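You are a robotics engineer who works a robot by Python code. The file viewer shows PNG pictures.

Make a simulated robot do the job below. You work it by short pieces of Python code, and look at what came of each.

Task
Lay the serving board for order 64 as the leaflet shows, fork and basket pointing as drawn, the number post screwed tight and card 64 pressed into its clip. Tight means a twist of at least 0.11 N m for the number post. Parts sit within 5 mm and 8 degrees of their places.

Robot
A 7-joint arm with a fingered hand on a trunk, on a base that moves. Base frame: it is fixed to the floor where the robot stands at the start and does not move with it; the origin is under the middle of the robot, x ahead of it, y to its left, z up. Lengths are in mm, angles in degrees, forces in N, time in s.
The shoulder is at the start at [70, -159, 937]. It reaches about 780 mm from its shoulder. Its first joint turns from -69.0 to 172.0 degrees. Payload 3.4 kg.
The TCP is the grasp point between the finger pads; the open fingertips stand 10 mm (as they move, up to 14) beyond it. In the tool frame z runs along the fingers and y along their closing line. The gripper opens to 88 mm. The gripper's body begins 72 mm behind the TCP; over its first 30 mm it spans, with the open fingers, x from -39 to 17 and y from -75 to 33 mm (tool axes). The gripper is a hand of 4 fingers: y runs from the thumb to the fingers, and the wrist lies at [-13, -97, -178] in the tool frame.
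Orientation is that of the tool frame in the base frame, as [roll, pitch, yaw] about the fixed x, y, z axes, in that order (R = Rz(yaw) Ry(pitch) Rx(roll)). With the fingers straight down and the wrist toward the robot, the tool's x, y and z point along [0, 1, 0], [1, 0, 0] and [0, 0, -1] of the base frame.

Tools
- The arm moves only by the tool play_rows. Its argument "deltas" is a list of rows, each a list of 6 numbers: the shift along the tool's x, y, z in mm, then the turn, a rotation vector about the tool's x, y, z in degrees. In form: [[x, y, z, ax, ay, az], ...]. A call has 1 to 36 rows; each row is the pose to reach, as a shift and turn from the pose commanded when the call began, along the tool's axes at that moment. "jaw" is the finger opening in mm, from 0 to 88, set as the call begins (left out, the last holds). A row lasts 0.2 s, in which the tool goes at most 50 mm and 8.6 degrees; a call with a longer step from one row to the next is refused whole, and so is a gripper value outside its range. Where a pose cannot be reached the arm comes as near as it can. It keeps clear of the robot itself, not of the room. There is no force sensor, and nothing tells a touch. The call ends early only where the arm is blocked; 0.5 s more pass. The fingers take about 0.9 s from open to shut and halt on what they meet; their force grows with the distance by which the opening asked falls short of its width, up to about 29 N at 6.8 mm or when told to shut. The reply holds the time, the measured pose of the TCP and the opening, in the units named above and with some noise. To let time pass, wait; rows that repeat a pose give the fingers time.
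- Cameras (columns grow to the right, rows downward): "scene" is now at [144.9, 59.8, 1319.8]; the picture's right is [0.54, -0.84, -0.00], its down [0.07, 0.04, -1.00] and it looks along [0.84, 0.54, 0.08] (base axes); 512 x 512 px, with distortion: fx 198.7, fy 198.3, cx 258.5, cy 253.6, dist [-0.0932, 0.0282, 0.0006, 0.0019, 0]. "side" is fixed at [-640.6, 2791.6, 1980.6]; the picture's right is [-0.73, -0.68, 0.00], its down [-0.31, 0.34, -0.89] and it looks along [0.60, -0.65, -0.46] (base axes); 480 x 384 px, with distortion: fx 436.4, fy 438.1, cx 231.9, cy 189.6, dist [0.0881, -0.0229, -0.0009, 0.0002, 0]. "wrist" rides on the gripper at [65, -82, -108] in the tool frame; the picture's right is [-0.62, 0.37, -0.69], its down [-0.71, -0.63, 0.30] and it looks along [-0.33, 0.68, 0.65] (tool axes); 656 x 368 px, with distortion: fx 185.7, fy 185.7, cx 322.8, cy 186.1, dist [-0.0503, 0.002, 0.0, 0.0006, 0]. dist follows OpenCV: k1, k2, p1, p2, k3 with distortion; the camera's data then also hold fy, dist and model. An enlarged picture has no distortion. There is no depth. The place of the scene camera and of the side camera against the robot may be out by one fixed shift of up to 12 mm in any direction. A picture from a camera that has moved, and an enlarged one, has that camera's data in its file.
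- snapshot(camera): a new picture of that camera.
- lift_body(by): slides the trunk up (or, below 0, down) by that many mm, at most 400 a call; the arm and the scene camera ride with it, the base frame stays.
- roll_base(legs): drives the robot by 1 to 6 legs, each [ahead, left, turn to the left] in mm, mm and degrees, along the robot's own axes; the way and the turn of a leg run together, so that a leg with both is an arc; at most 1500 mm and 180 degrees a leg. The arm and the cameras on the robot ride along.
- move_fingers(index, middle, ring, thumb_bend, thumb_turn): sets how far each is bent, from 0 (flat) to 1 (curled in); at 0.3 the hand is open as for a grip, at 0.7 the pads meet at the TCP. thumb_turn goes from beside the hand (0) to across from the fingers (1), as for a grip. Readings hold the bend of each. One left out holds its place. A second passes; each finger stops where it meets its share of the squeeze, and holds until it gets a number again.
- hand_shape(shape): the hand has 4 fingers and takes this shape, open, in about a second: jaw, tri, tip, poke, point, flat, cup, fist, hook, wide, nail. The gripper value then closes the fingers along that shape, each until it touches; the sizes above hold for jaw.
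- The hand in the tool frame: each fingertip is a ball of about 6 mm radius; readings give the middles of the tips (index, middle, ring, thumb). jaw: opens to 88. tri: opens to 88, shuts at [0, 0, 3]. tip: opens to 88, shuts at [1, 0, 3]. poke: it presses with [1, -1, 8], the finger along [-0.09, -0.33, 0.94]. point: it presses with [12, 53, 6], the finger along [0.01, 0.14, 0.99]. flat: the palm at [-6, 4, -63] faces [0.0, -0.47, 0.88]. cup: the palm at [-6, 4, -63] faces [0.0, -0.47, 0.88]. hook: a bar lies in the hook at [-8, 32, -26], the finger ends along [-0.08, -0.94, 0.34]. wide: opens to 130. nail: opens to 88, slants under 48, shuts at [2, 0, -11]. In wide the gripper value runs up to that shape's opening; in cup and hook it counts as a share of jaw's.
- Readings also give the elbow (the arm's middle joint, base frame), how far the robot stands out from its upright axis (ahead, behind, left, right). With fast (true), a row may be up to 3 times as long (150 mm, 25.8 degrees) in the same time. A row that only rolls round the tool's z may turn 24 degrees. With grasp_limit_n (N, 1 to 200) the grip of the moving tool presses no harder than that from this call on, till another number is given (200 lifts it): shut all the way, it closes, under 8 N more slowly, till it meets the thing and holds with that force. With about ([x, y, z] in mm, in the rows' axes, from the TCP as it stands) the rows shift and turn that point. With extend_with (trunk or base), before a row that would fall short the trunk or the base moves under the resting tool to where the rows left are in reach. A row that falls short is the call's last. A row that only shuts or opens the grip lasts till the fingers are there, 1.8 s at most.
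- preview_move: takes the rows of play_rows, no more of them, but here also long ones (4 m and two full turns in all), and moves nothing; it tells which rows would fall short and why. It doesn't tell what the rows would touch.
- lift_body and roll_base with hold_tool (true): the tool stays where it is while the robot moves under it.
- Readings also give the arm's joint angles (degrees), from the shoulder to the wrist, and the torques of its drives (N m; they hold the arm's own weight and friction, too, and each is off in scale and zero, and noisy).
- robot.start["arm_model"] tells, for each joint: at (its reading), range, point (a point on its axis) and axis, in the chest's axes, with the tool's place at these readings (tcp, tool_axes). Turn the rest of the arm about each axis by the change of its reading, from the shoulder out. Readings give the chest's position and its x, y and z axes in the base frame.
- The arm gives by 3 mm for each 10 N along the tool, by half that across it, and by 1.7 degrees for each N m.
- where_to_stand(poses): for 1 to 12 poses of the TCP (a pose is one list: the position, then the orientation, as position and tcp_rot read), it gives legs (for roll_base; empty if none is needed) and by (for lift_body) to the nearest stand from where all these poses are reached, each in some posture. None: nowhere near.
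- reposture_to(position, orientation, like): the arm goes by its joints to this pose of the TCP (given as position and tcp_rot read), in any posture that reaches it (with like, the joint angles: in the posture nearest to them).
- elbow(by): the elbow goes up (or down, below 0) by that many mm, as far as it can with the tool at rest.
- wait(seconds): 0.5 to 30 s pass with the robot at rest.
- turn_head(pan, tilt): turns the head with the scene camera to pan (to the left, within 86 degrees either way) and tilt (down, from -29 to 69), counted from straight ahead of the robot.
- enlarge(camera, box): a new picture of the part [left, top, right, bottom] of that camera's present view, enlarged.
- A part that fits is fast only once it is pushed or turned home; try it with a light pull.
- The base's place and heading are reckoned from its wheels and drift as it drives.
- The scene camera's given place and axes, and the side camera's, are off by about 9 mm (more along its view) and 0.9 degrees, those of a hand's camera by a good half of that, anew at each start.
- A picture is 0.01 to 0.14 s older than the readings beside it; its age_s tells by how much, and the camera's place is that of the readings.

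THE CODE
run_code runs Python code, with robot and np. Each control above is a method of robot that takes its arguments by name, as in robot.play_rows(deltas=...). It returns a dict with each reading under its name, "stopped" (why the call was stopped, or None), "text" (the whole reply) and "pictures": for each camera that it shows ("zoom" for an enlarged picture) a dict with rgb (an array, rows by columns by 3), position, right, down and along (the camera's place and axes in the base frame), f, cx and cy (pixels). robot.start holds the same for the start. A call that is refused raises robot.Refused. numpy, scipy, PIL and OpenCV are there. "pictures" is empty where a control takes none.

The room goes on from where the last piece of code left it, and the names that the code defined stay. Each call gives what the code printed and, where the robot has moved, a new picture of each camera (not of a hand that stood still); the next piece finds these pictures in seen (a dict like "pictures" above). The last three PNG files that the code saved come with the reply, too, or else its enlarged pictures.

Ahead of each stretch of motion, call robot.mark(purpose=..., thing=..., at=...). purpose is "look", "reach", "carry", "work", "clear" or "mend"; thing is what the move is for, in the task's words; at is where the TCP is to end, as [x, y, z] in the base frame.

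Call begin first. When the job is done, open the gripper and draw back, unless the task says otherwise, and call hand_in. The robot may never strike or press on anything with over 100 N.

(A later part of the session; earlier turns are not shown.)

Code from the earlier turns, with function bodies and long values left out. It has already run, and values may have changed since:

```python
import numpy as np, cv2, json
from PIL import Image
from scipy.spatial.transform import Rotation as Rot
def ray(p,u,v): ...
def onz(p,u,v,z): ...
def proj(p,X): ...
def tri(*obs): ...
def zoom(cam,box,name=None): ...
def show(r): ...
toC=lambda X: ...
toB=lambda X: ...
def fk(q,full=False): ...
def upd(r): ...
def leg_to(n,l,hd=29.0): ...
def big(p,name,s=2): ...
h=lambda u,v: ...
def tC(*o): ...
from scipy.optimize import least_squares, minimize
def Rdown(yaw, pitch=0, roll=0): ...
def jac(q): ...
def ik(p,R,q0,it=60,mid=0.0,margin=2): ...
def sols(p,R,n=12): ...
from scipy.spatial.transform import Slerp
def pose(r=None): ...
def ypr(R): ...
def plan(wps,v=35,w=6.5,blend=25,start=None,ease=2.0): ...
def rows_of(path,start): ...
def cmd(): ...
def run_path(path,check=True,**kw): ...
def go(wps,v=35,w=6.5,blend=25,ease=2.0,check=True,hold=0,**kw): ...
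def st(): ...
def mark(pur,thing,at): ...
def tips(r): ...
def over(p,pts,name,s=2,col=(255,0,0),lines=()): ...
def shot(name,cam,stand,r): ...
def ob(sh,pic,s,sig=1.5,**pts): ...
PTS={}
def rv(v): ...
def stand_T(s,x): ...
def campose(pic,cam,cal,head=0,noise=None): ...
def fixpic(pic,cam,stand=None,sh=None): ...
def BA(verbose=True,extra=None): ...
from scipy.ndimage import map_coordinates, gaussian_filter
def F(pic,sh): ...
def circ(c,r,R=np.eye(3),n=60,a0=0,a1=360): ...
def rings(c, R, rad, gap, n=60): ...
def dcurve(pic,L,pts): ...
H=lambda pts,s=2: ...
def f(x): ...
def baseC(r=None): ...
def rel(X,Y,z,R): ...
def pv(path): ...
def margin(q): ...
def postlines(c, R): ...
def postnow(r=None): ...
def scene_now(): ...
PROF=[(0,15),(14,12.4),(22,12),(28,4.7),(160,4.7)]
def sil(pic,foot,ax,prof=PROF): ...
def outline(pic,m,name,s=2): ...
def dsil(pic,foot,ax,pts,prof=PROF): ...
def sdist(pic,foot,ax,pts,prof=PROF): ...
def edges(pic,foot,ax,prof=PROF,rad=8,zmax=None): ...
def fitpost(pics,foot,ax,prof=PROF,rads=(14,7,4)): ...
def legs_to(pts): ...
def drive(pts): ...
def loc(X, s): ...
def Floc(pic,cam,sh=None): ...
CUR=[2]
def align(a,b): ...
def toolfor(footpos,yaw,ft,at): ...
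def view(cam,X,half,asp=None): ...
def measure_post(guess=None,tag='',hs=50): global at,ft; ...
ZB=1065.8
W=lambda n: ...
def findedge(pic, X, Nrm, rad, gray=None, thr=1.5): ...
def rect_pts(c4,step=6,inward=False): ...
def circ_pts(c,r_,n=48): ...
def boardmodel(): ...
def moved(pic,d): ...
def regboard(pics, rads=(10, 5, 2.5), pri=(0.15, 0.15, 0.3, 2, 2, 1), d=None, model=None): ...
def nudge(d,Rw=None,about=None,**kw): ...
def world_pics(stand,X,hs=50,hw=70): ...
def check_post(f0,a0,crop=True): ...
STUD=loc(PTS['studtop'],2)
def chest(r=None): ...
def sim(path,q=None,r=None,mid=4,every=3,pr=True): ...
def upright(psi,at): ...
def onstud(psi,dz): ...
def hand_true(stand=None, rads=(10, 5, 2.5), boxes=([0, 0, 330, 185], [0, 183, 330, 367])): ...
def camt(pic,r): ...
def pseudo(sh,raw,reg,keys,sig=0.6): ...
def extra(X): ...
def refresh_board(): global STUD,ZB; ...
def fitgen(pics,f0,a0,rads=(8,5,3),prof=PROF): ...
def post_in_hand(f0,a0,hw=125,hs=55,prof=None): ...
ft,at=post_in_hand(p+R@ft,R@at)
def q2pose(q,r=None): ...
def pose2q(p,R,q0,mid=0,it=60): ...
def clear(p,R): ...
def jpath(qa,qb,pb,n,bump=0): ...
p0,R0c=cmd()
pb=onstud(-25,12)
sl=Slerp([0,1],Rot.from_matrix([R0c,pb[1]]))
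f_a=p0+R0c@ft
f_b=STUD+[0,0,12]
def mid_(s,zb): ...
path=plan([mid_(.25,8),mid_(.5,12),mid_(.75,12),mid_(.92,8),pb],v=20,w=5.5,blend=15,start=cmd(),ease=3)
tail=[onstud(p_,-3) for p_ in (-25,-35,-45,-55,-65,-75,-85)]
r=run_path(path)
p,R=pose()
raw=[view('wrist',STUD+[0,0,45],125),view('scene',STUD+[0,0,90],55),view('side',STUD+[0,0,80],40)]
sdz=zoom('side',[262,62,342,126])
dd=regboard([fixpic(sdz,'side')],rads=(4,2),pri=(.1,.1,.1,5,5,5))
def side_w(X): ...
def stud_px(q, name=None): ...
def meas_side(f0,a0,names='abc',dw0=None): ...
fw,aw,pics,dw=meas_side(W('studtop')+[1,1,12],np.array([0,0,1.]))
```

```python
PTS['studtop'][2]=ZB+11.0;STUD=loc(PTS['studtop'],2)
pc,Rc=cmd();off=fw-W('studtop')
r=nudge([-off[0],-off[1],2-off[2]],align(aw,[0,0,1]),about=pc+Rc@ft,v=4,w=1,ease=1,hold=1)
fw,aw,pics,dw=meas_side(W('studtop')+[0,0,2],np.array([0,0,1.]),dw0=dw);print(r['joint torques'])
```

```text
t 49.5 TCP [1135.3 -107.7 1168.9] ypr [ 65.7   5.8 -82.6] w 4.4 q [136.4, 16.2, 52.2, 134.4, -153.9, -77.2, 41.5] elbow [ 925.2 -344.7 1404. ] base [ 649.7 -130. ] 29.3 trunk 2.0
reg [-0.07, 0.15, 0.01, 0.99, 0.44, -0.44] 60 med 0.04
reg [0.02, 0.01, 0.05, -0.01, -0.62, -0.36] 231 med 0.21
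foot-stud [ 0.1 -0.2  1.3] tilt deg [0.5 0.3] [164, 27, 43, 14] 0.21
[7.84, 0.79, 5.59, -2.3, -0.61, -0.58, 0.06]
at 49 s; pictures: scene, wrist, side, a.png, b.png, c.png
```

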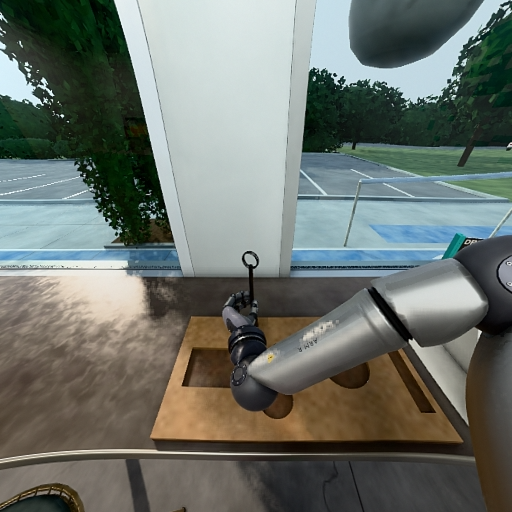

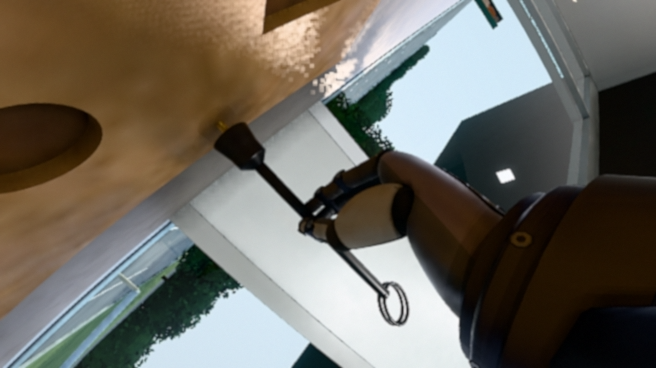

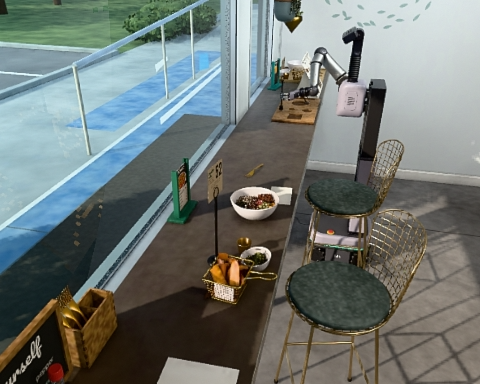

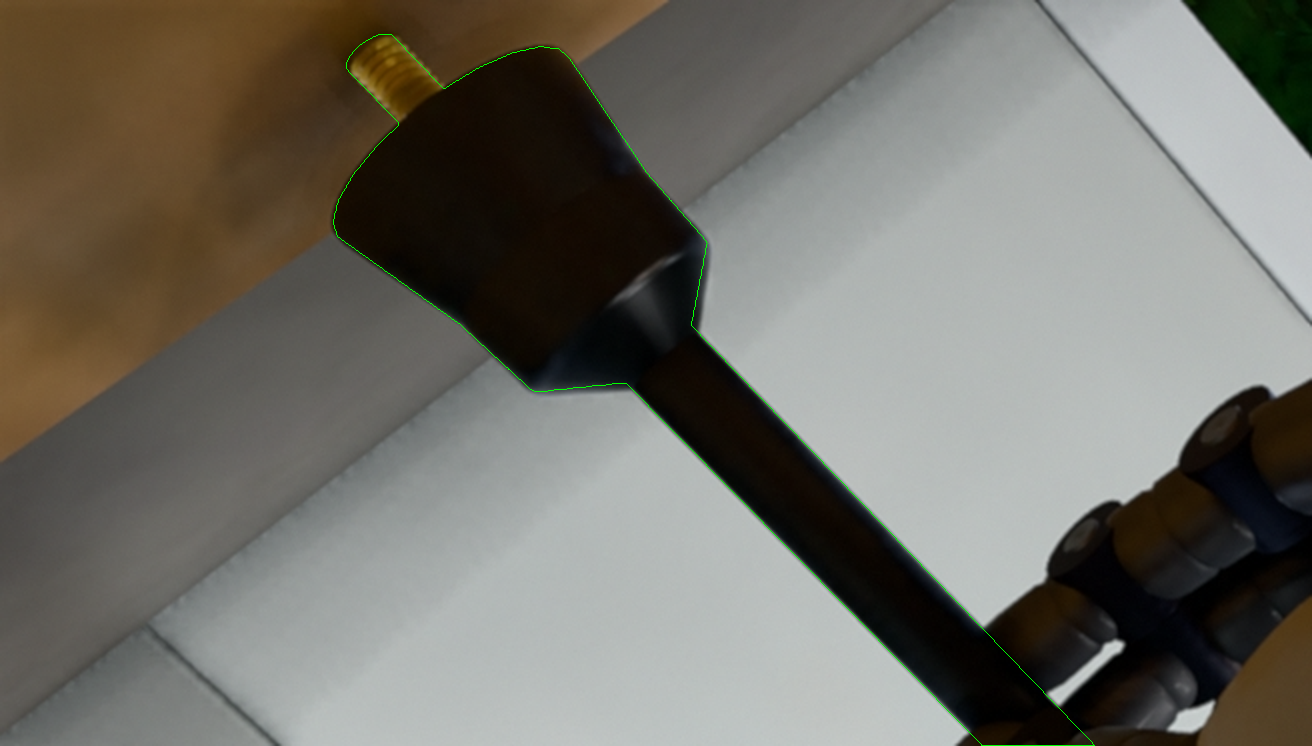

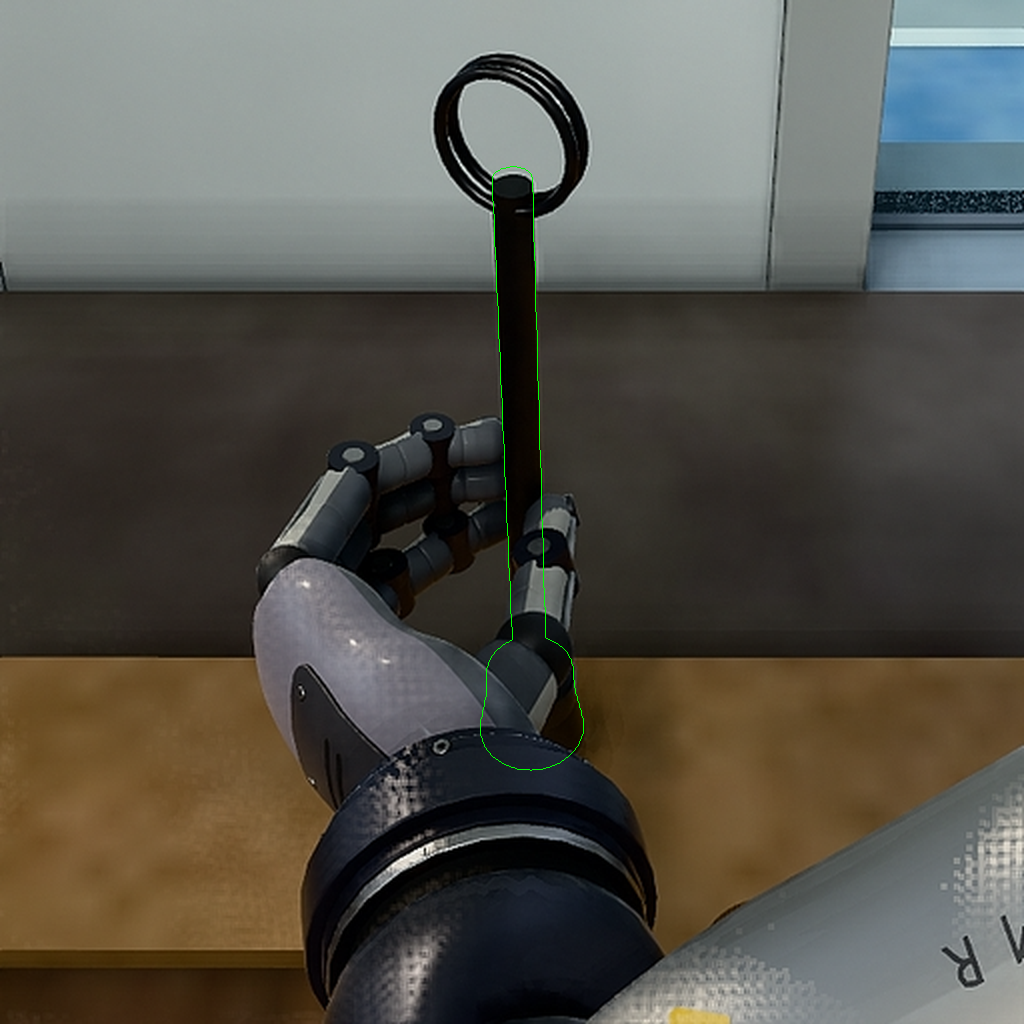

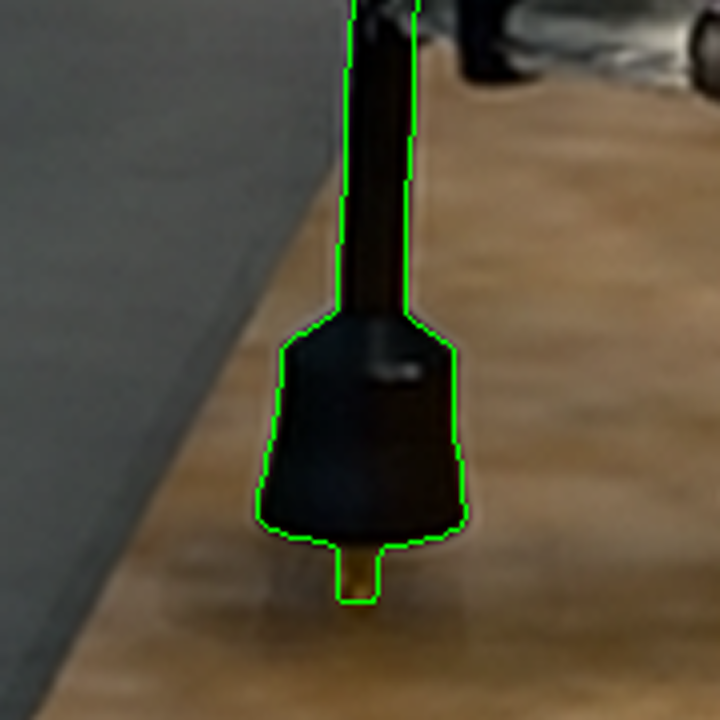

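```python
r=nudge([0,0,-4.0],v=1.5,ease=1,hold=1)
fw,aw,pics,dw=meas_side(W('studtop')+[0,0,-2],np.array([0,0,1.]),dw0=dw);print(r['joint torques'],r['fingertips'],cmd()[0])
```

```text
t 51.4 TCP [1134.9 -109.2 1165.5] ypr [ 65.6   5.7 -82.6] w 4.4 q [135.9, 16.0, 51.7, 134.8, -154.8, -77.8, 42.2] elbow [ 925.8 -341.5 1401.3] base [ 649.7 -130. ] 29.3 trunk 2.0
reg [-0.08, 0.19, -0.01, 0.54, -0.49, -0.72] 60 med 0.07
reg [0.03, 0.05, 0.06, 0.37, -0.76, -0.34] 234 med 0.23
foot-stud [-0.  -0.2 -3.9] tilt deg [ 0.  -0.6] [164, 27, 41, 14] 0.16
[8.58, 2.15, 5.3, -1.81, -0.32, -0.75, -0.03] [[7.7, 9.5, 3.1], [-8.2, 7.8, 3.8], [-22.7, 7.5, 0.0], [0.2, -7.4, 3.1]] [1135.5 -109.7 1165.8]
at 51 s; pictures: scene, wrist, side, a.png, b.png, c.png
```

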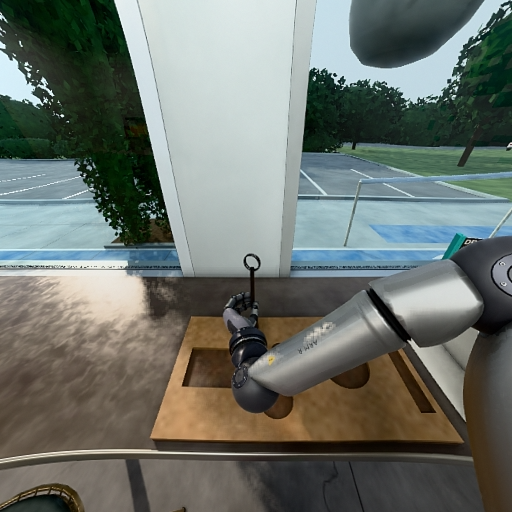

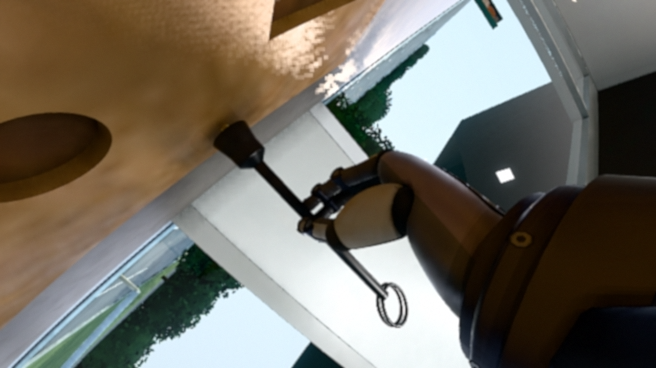

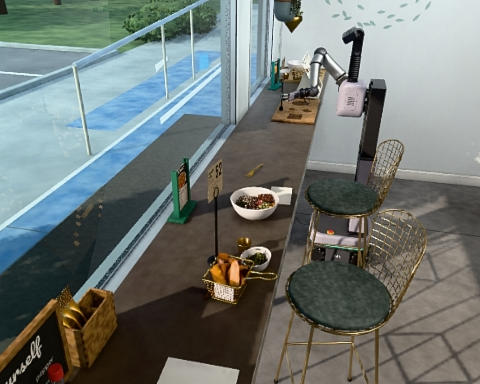

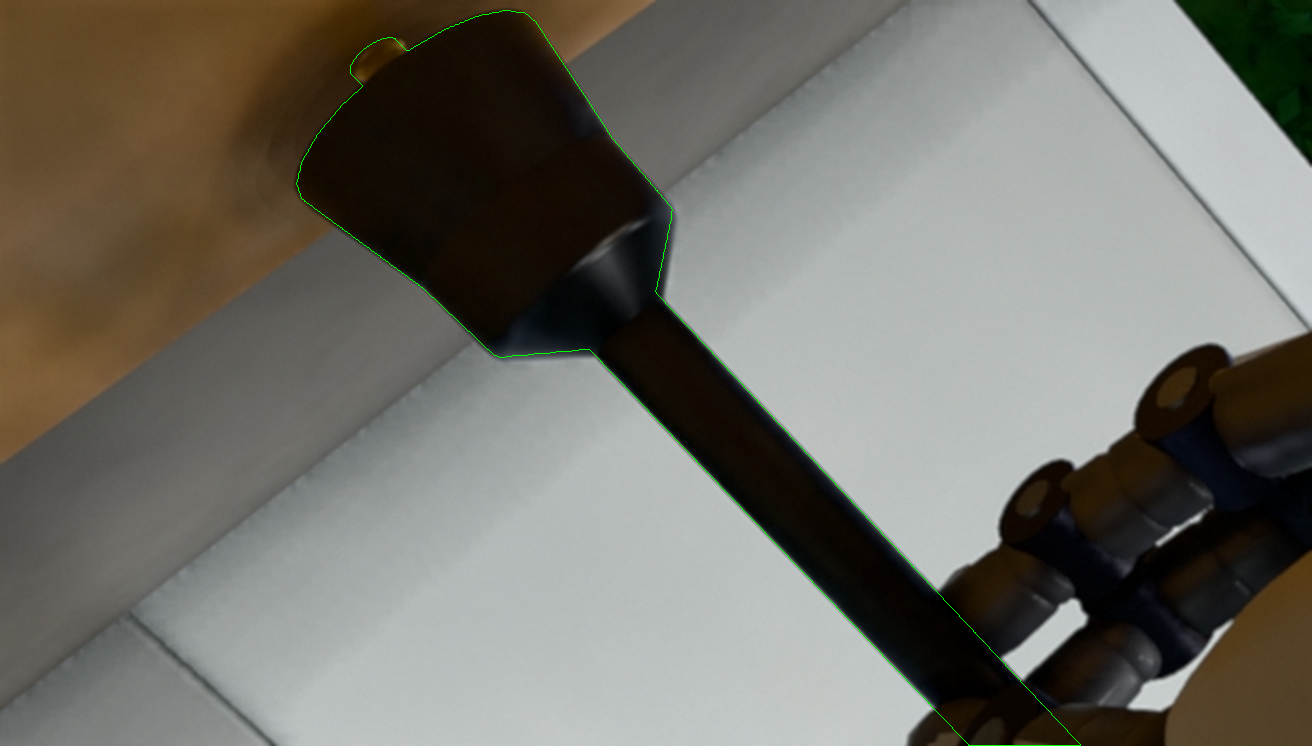

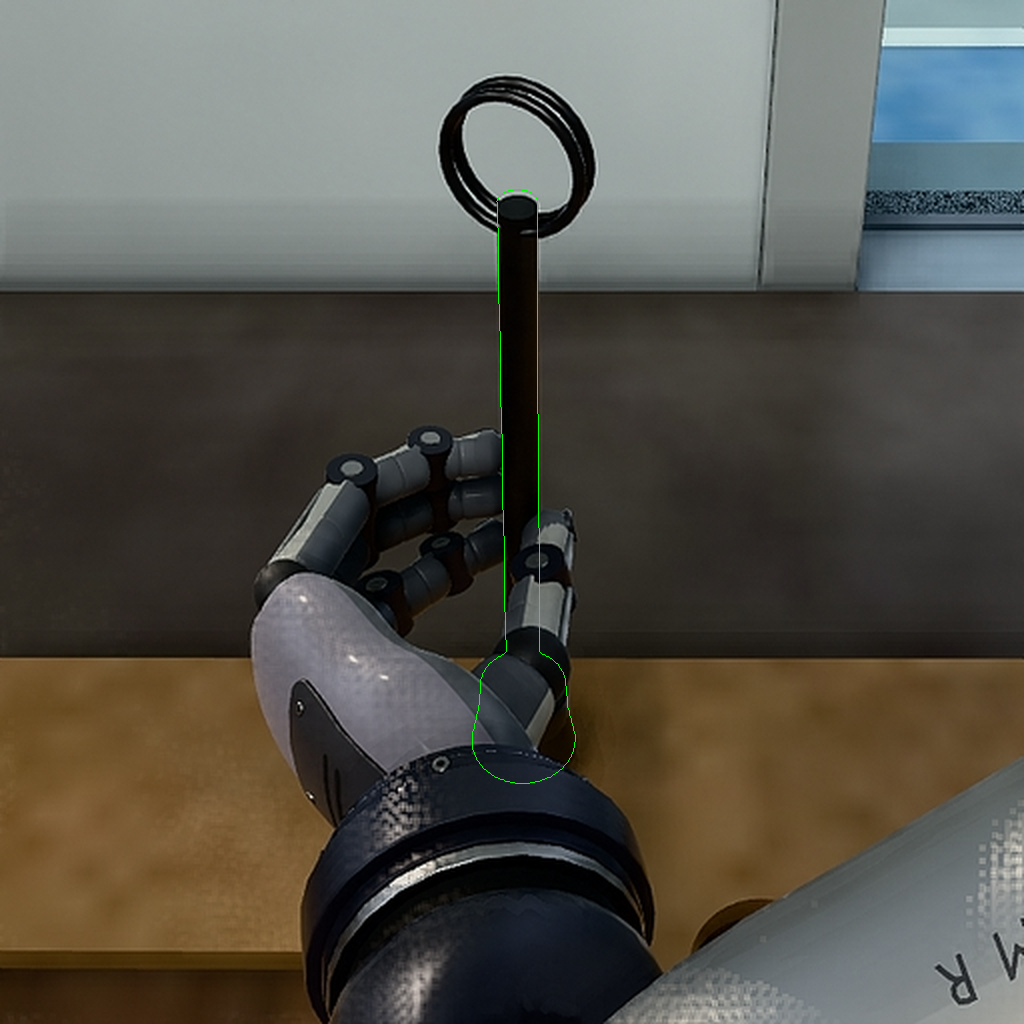

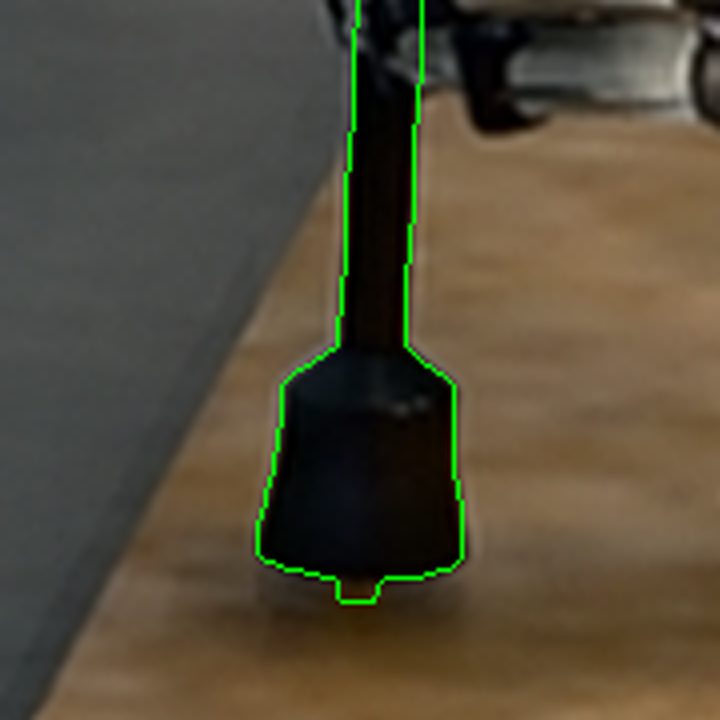

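```python
r=nudge([0,0.3,-3.0],v=1.5,ease=1,hold=1)
fw,aw,pics,dw=meas_side(W('studtop')+[0,0,-5],np.array([0,0,1.]),dw0=dw);print(r['joint torques'],r['fingertips'],cmd()[0])
```

```text
t 52.5 TCP [1136.3 -108.5 1162.1] ypr [ 65.5   5.7 -82.6] w 5.2 q [135.4, 15.6, 51.4, 134.6, -155.2, -78.1, 42.5] elbow [ 928.9 -340.2 1398.2] base [ 649.7 -130. ] 29.3 trunk 2.0
reg [-0.07, 0.1, -0.04, 0.9, -0.31, -0.33] 61 med 0.14
reg [-0.02, -0.12, 0.02, -1.07, 0.09, -0.73] 236 med 0.23
foot-stud [ 0.2  0.3 -7.8] tilt deg [0.2 0. ] [141, 27, 42, 14] 0.21
[8.42, 1.64, 5.26, -2.0, -0.38, -1.0, -0.02] [[8.5, 7.7, 2.5], [-8.2, 7.8, 3.8], [-22.7, 7.5, 0.0], [1.3, -8.2, 2.5]] [1135.5 -109.4 1162.8]
at 53 s; pictures: scene, wrist, side, a.png, b.png, c.png
```

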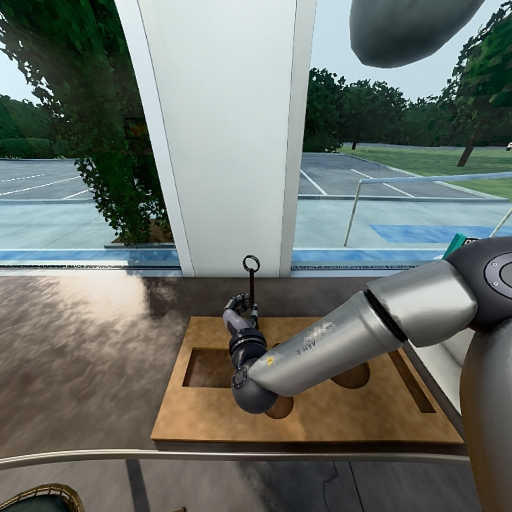

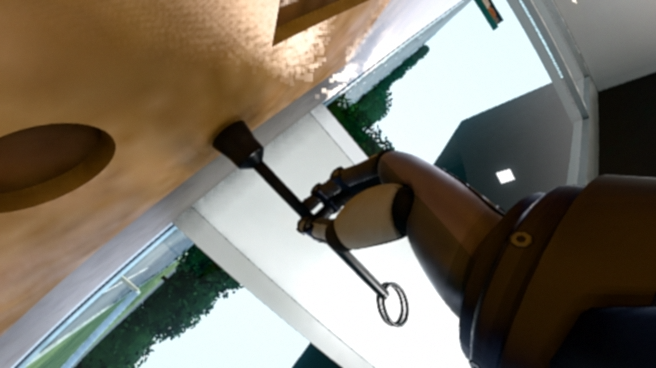

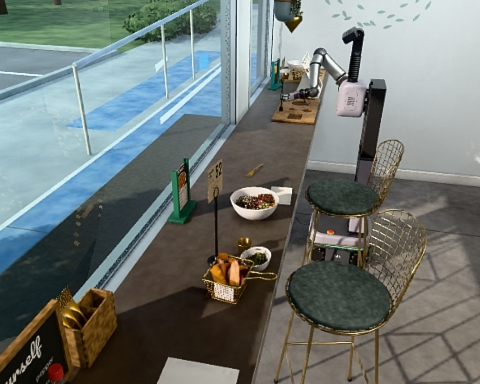

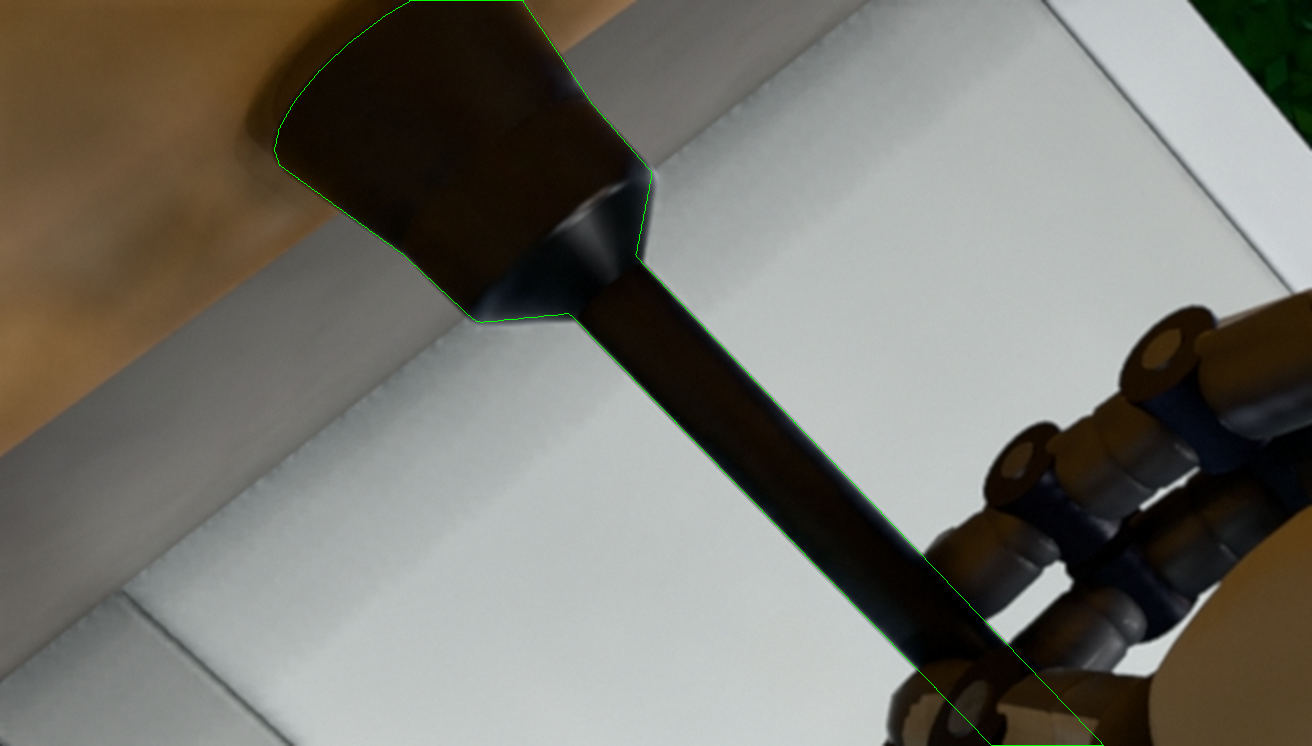

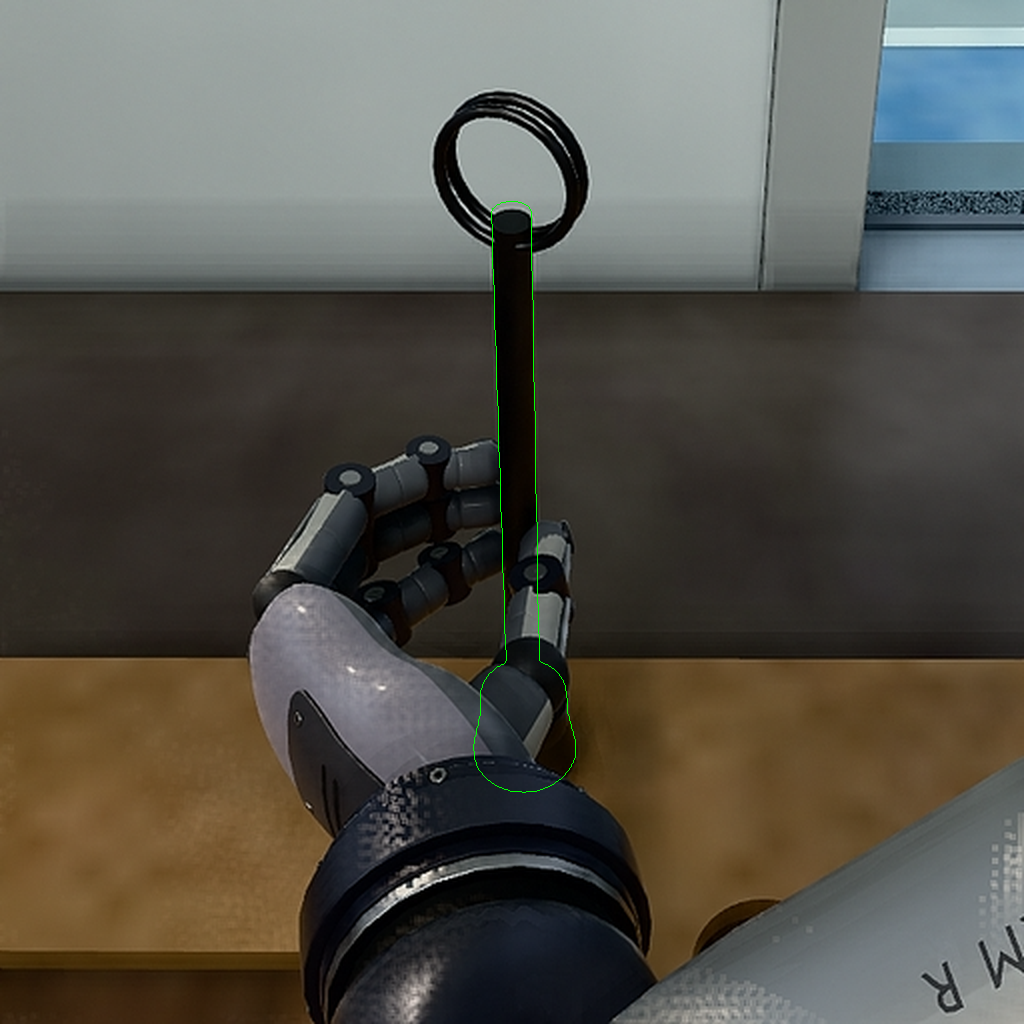

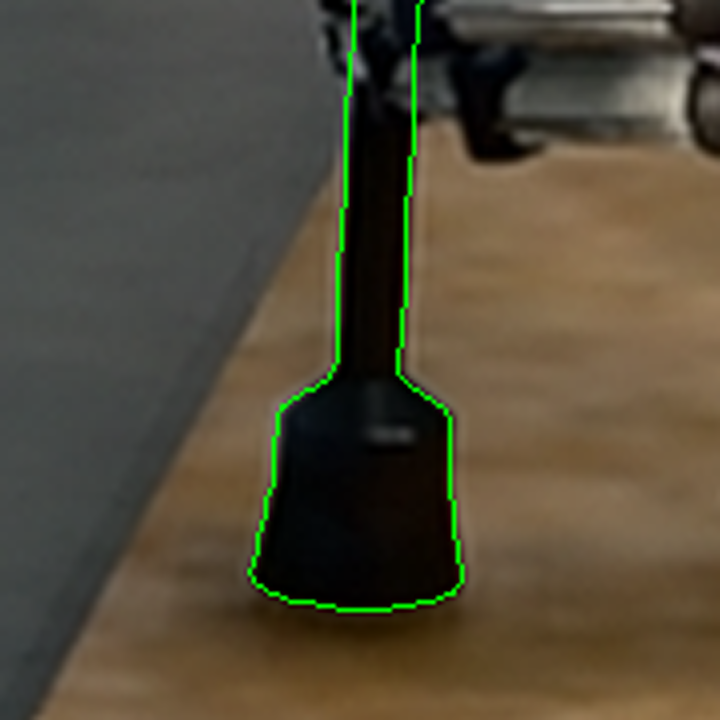

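```python
r=nudge([0,0,-2.6],v=1.5,ease=1,hold=1)
fw,aw,pics,dw=meas_side(W('studtop')+[0,0,-9],np.array([0,0,1.]),dw0=dw);print(r['joint torques'],r['fingertips'],cmd()[0])
```

```text
t 53.4 TCP [1136.1 -107.5 1158. ] ypr [ 65.5   5.8 -82.6] w 4.4 q [135.2, 15.4, 51.3, 134.6, -155.3, -78.3, 42.7] elbow [ 928.3 -338.7 1399.7] base [ 649.7 -130. ] 29.3 trunk 2.0
reg [-0.03, 0.06, -0.03, 0.61, 0.06, 0.55] 63 med 0.03
reg [-0.0, -0.07, 0.04, -0.76, -0.05, -0.57] 234 med 0.21
foot-stud [ 0.   0.3 -7.7] tilt deg [ 0.3 -0.1] [137, 26, 42, 14] 0.17
[9.32, 2.16, 5.82, -2.46, -0.54, -1.23, -0.04] [[0.6, 8.6, 2.3], [-8.9, 7.6, 3.1], [-22.7, 7.5, 0.0], [-1.1, -7.6, 2.8]] [1135.5 -109.4 1160.2]
at 53 s; pictures: scene, wrist, side, a.png, b.png, c.png
```

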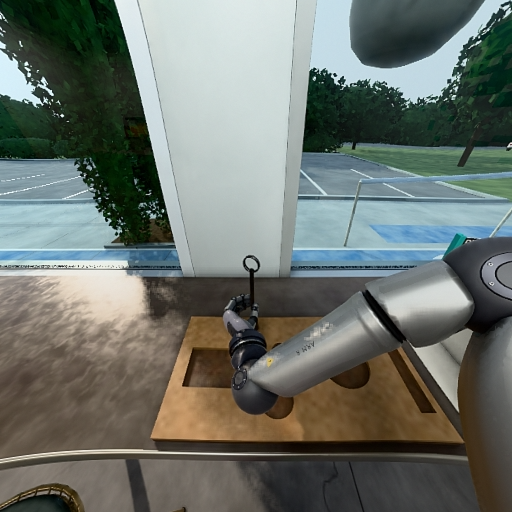

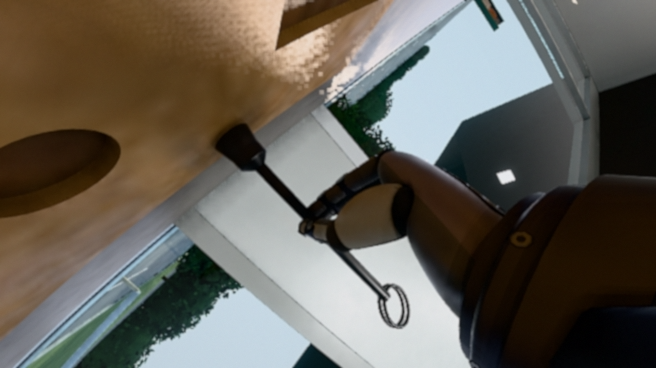

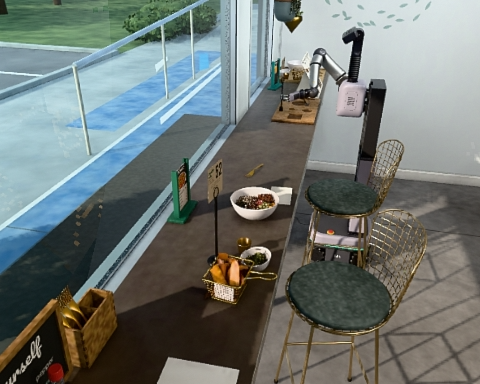

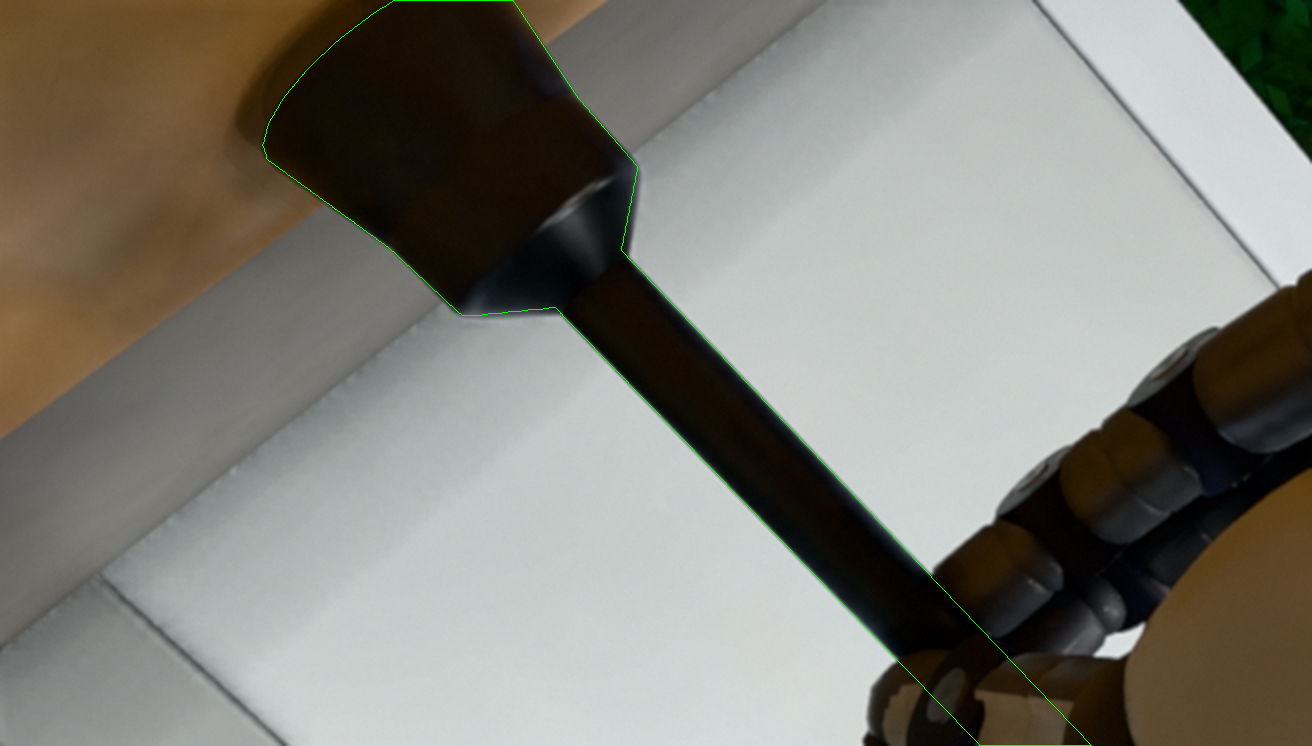

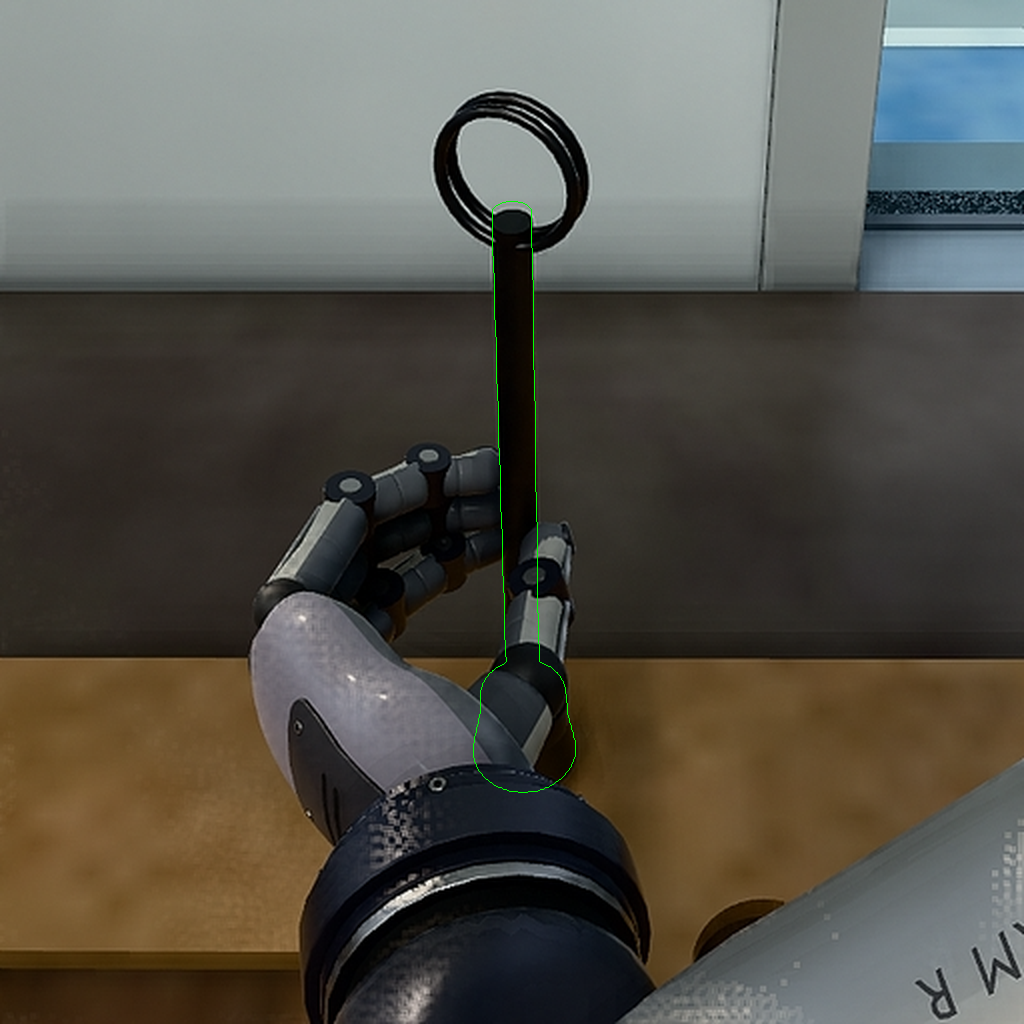

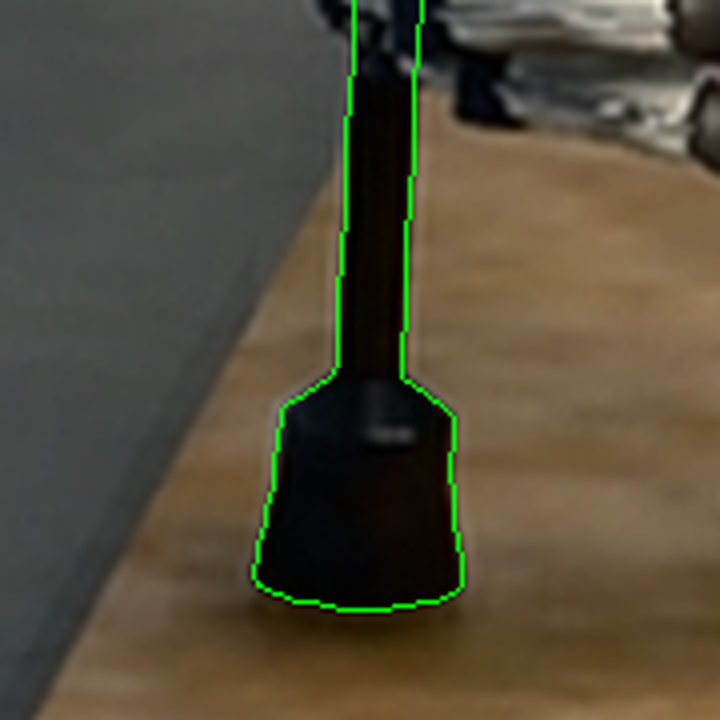

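```python
def turn_path(axis_pt,deg,dz=0,step=6,start=None,ease=1.5):
    p,R=start or cmd();n=int(np.ceil(abs(deg)/step+ease));t=np.linspace(0,n,600);ta=min(ease,n/2)
    c=np.cumsum(np.minimum(1,np.minimum(t/ta,(n-t)/ta)));c=(c-c[0])/(c[-1]-c[0]);out=[]
    for s in np.interp(np.arange(1,n+1),t,c):
        Rw=rv([0,0,deg*s]);out.append((axis_pt+Rw@(p-axis_pt)+[0,0,dz*s],Rw@R))
    return out
def ringfit(zc=None,yaw0=None,names='ab',cams=('scene','side')):
    # fit the ring's direction from dark pixels
    c0=W('studtop').copy();c0[2]=zc;pics=[]
    for cam in cams:
        if cam=='scene':
            s2=fixpic(zoom('scene',[140,290,470,460]),'scene',CUR[0]);ds=regboard([s2],rads=(3,2));pics.append(moved(fixpic(view('scene',loc(toB(c0),CUR[0]),43),'scene',CUR[0]),ds))
        elif cam=='side': pics.append(side_w(loc(toB(c0),CUR[0])))
        else:
            pt,Rt,d=hand_true();pics.append(moved(fixpic(view('wrist',loc(toB(c0),CUR[0]),70),'wrist',CUR[0]),d))
    def model(x):
        R=rv([0,0,x[3]]);out=[]
        for s in(-1,1):
            t=np.linspace(0,2*np.pi,60);u=RR*np.cos(t);v=RR*np.sin(t);out.append(x[:3]+np.outer(u,R[:,1])+np.outer(v,R[:,2])+np.outer(s*(RG[0]+RG[1]*v/RR),R[:,0]))
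        return out
    G=[gaussian_filter(np.minimum(p['rgb'].astype(float).mean(2),70),1.2 if c!='side' else .7) for p,c in zip(pics,cams)]
    def cost(x):
        X=toB(np.vstack(model(x)));return sum(map_coordinates(g,proj(p,X).T[::-1],order=1,mode='nearest').mean() for p,g in zip(pics,G))+.1*((x[:2]-c0[:2])**2).sum()
    best=min((minimize(cost,np.r_[c0,y],method='Nelder-Mead',options=dict(initial_simplex=np.r_[c0,y]+np.vstack([np.zeros(4),np.diag([1,1,1.5,6])]),xatol=.05,fatol=.01)) for y in (np.arange(-90,90,20) if yaw0 is None else yaw0+np.array([-12,0,12]))),key=lambda o:o.fun)
    x=best.x;print('ring: offset',x[:2]-c0[:2],'height',round(x[2]-ZB,1),'yaw',round(x[3],1),'cost',round(best.fun,1))
    for p,n in zip(pics,names): over(p,[],n+'.png',lines=[toB(l) for l in model(x)])
    return x
RR=17.3;RG=(2.7,0.7)
x=ringfit(ZB+3.2+204)
pc,Rc=cmd();axp=pc+Rc@np.array([0,0.3,3.3]);print(axp,STUD)
mark('work','number post',pc)
r=run_path(turn_path(axp,-60,0.8,step=5.5));st();print(r['joint torques'],r['fingertips'])
x=ringfit(ZB+3.2+204)
big(view('wrist',STUD+[0,0,25],90),'c.png')
```

```text
reg [-0.01, -0.07, 0.04, -0.8, 0.09, -0.58] 232 med 0.21
ring: offset [0.1 0.2] height 207.1 yaw -21.4 cost 35.4
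[1138.6 -110.5 1159.7] [1140.7 -109.3 1080. ]
t 56.4 TCP [1139.  -104.3 1160.2] ypr [  5.4   6.2 -82.8] w 4.0 q [125.0, -17.6, 54.3, 83.7, -105.0, -110.9, 41.2] elbow [ 948.2 -184.5 1350.2] base [ 649.7 -130. ] 29.3 trunk 2.0
[10.51, 6.56, 2.81, -3.0, -0.55, -1.68, -0.08] [[2.3, 8.2, 2.5], [-8.9, 7.6, 3.1], [-22.7, 7.5, 0.0], [-1.1, -7.6, 2.8]]
reg [0.11, -0.1, 0.03, -0.94, -1.09, -0.64] 237 med 0.23
ring: offset [ 0.1 -0.7] height 207.3 yaw -68.0 cost 35.6
at 56 s; pictures: scene, wrist, side, a.png, b.png, c.png
```

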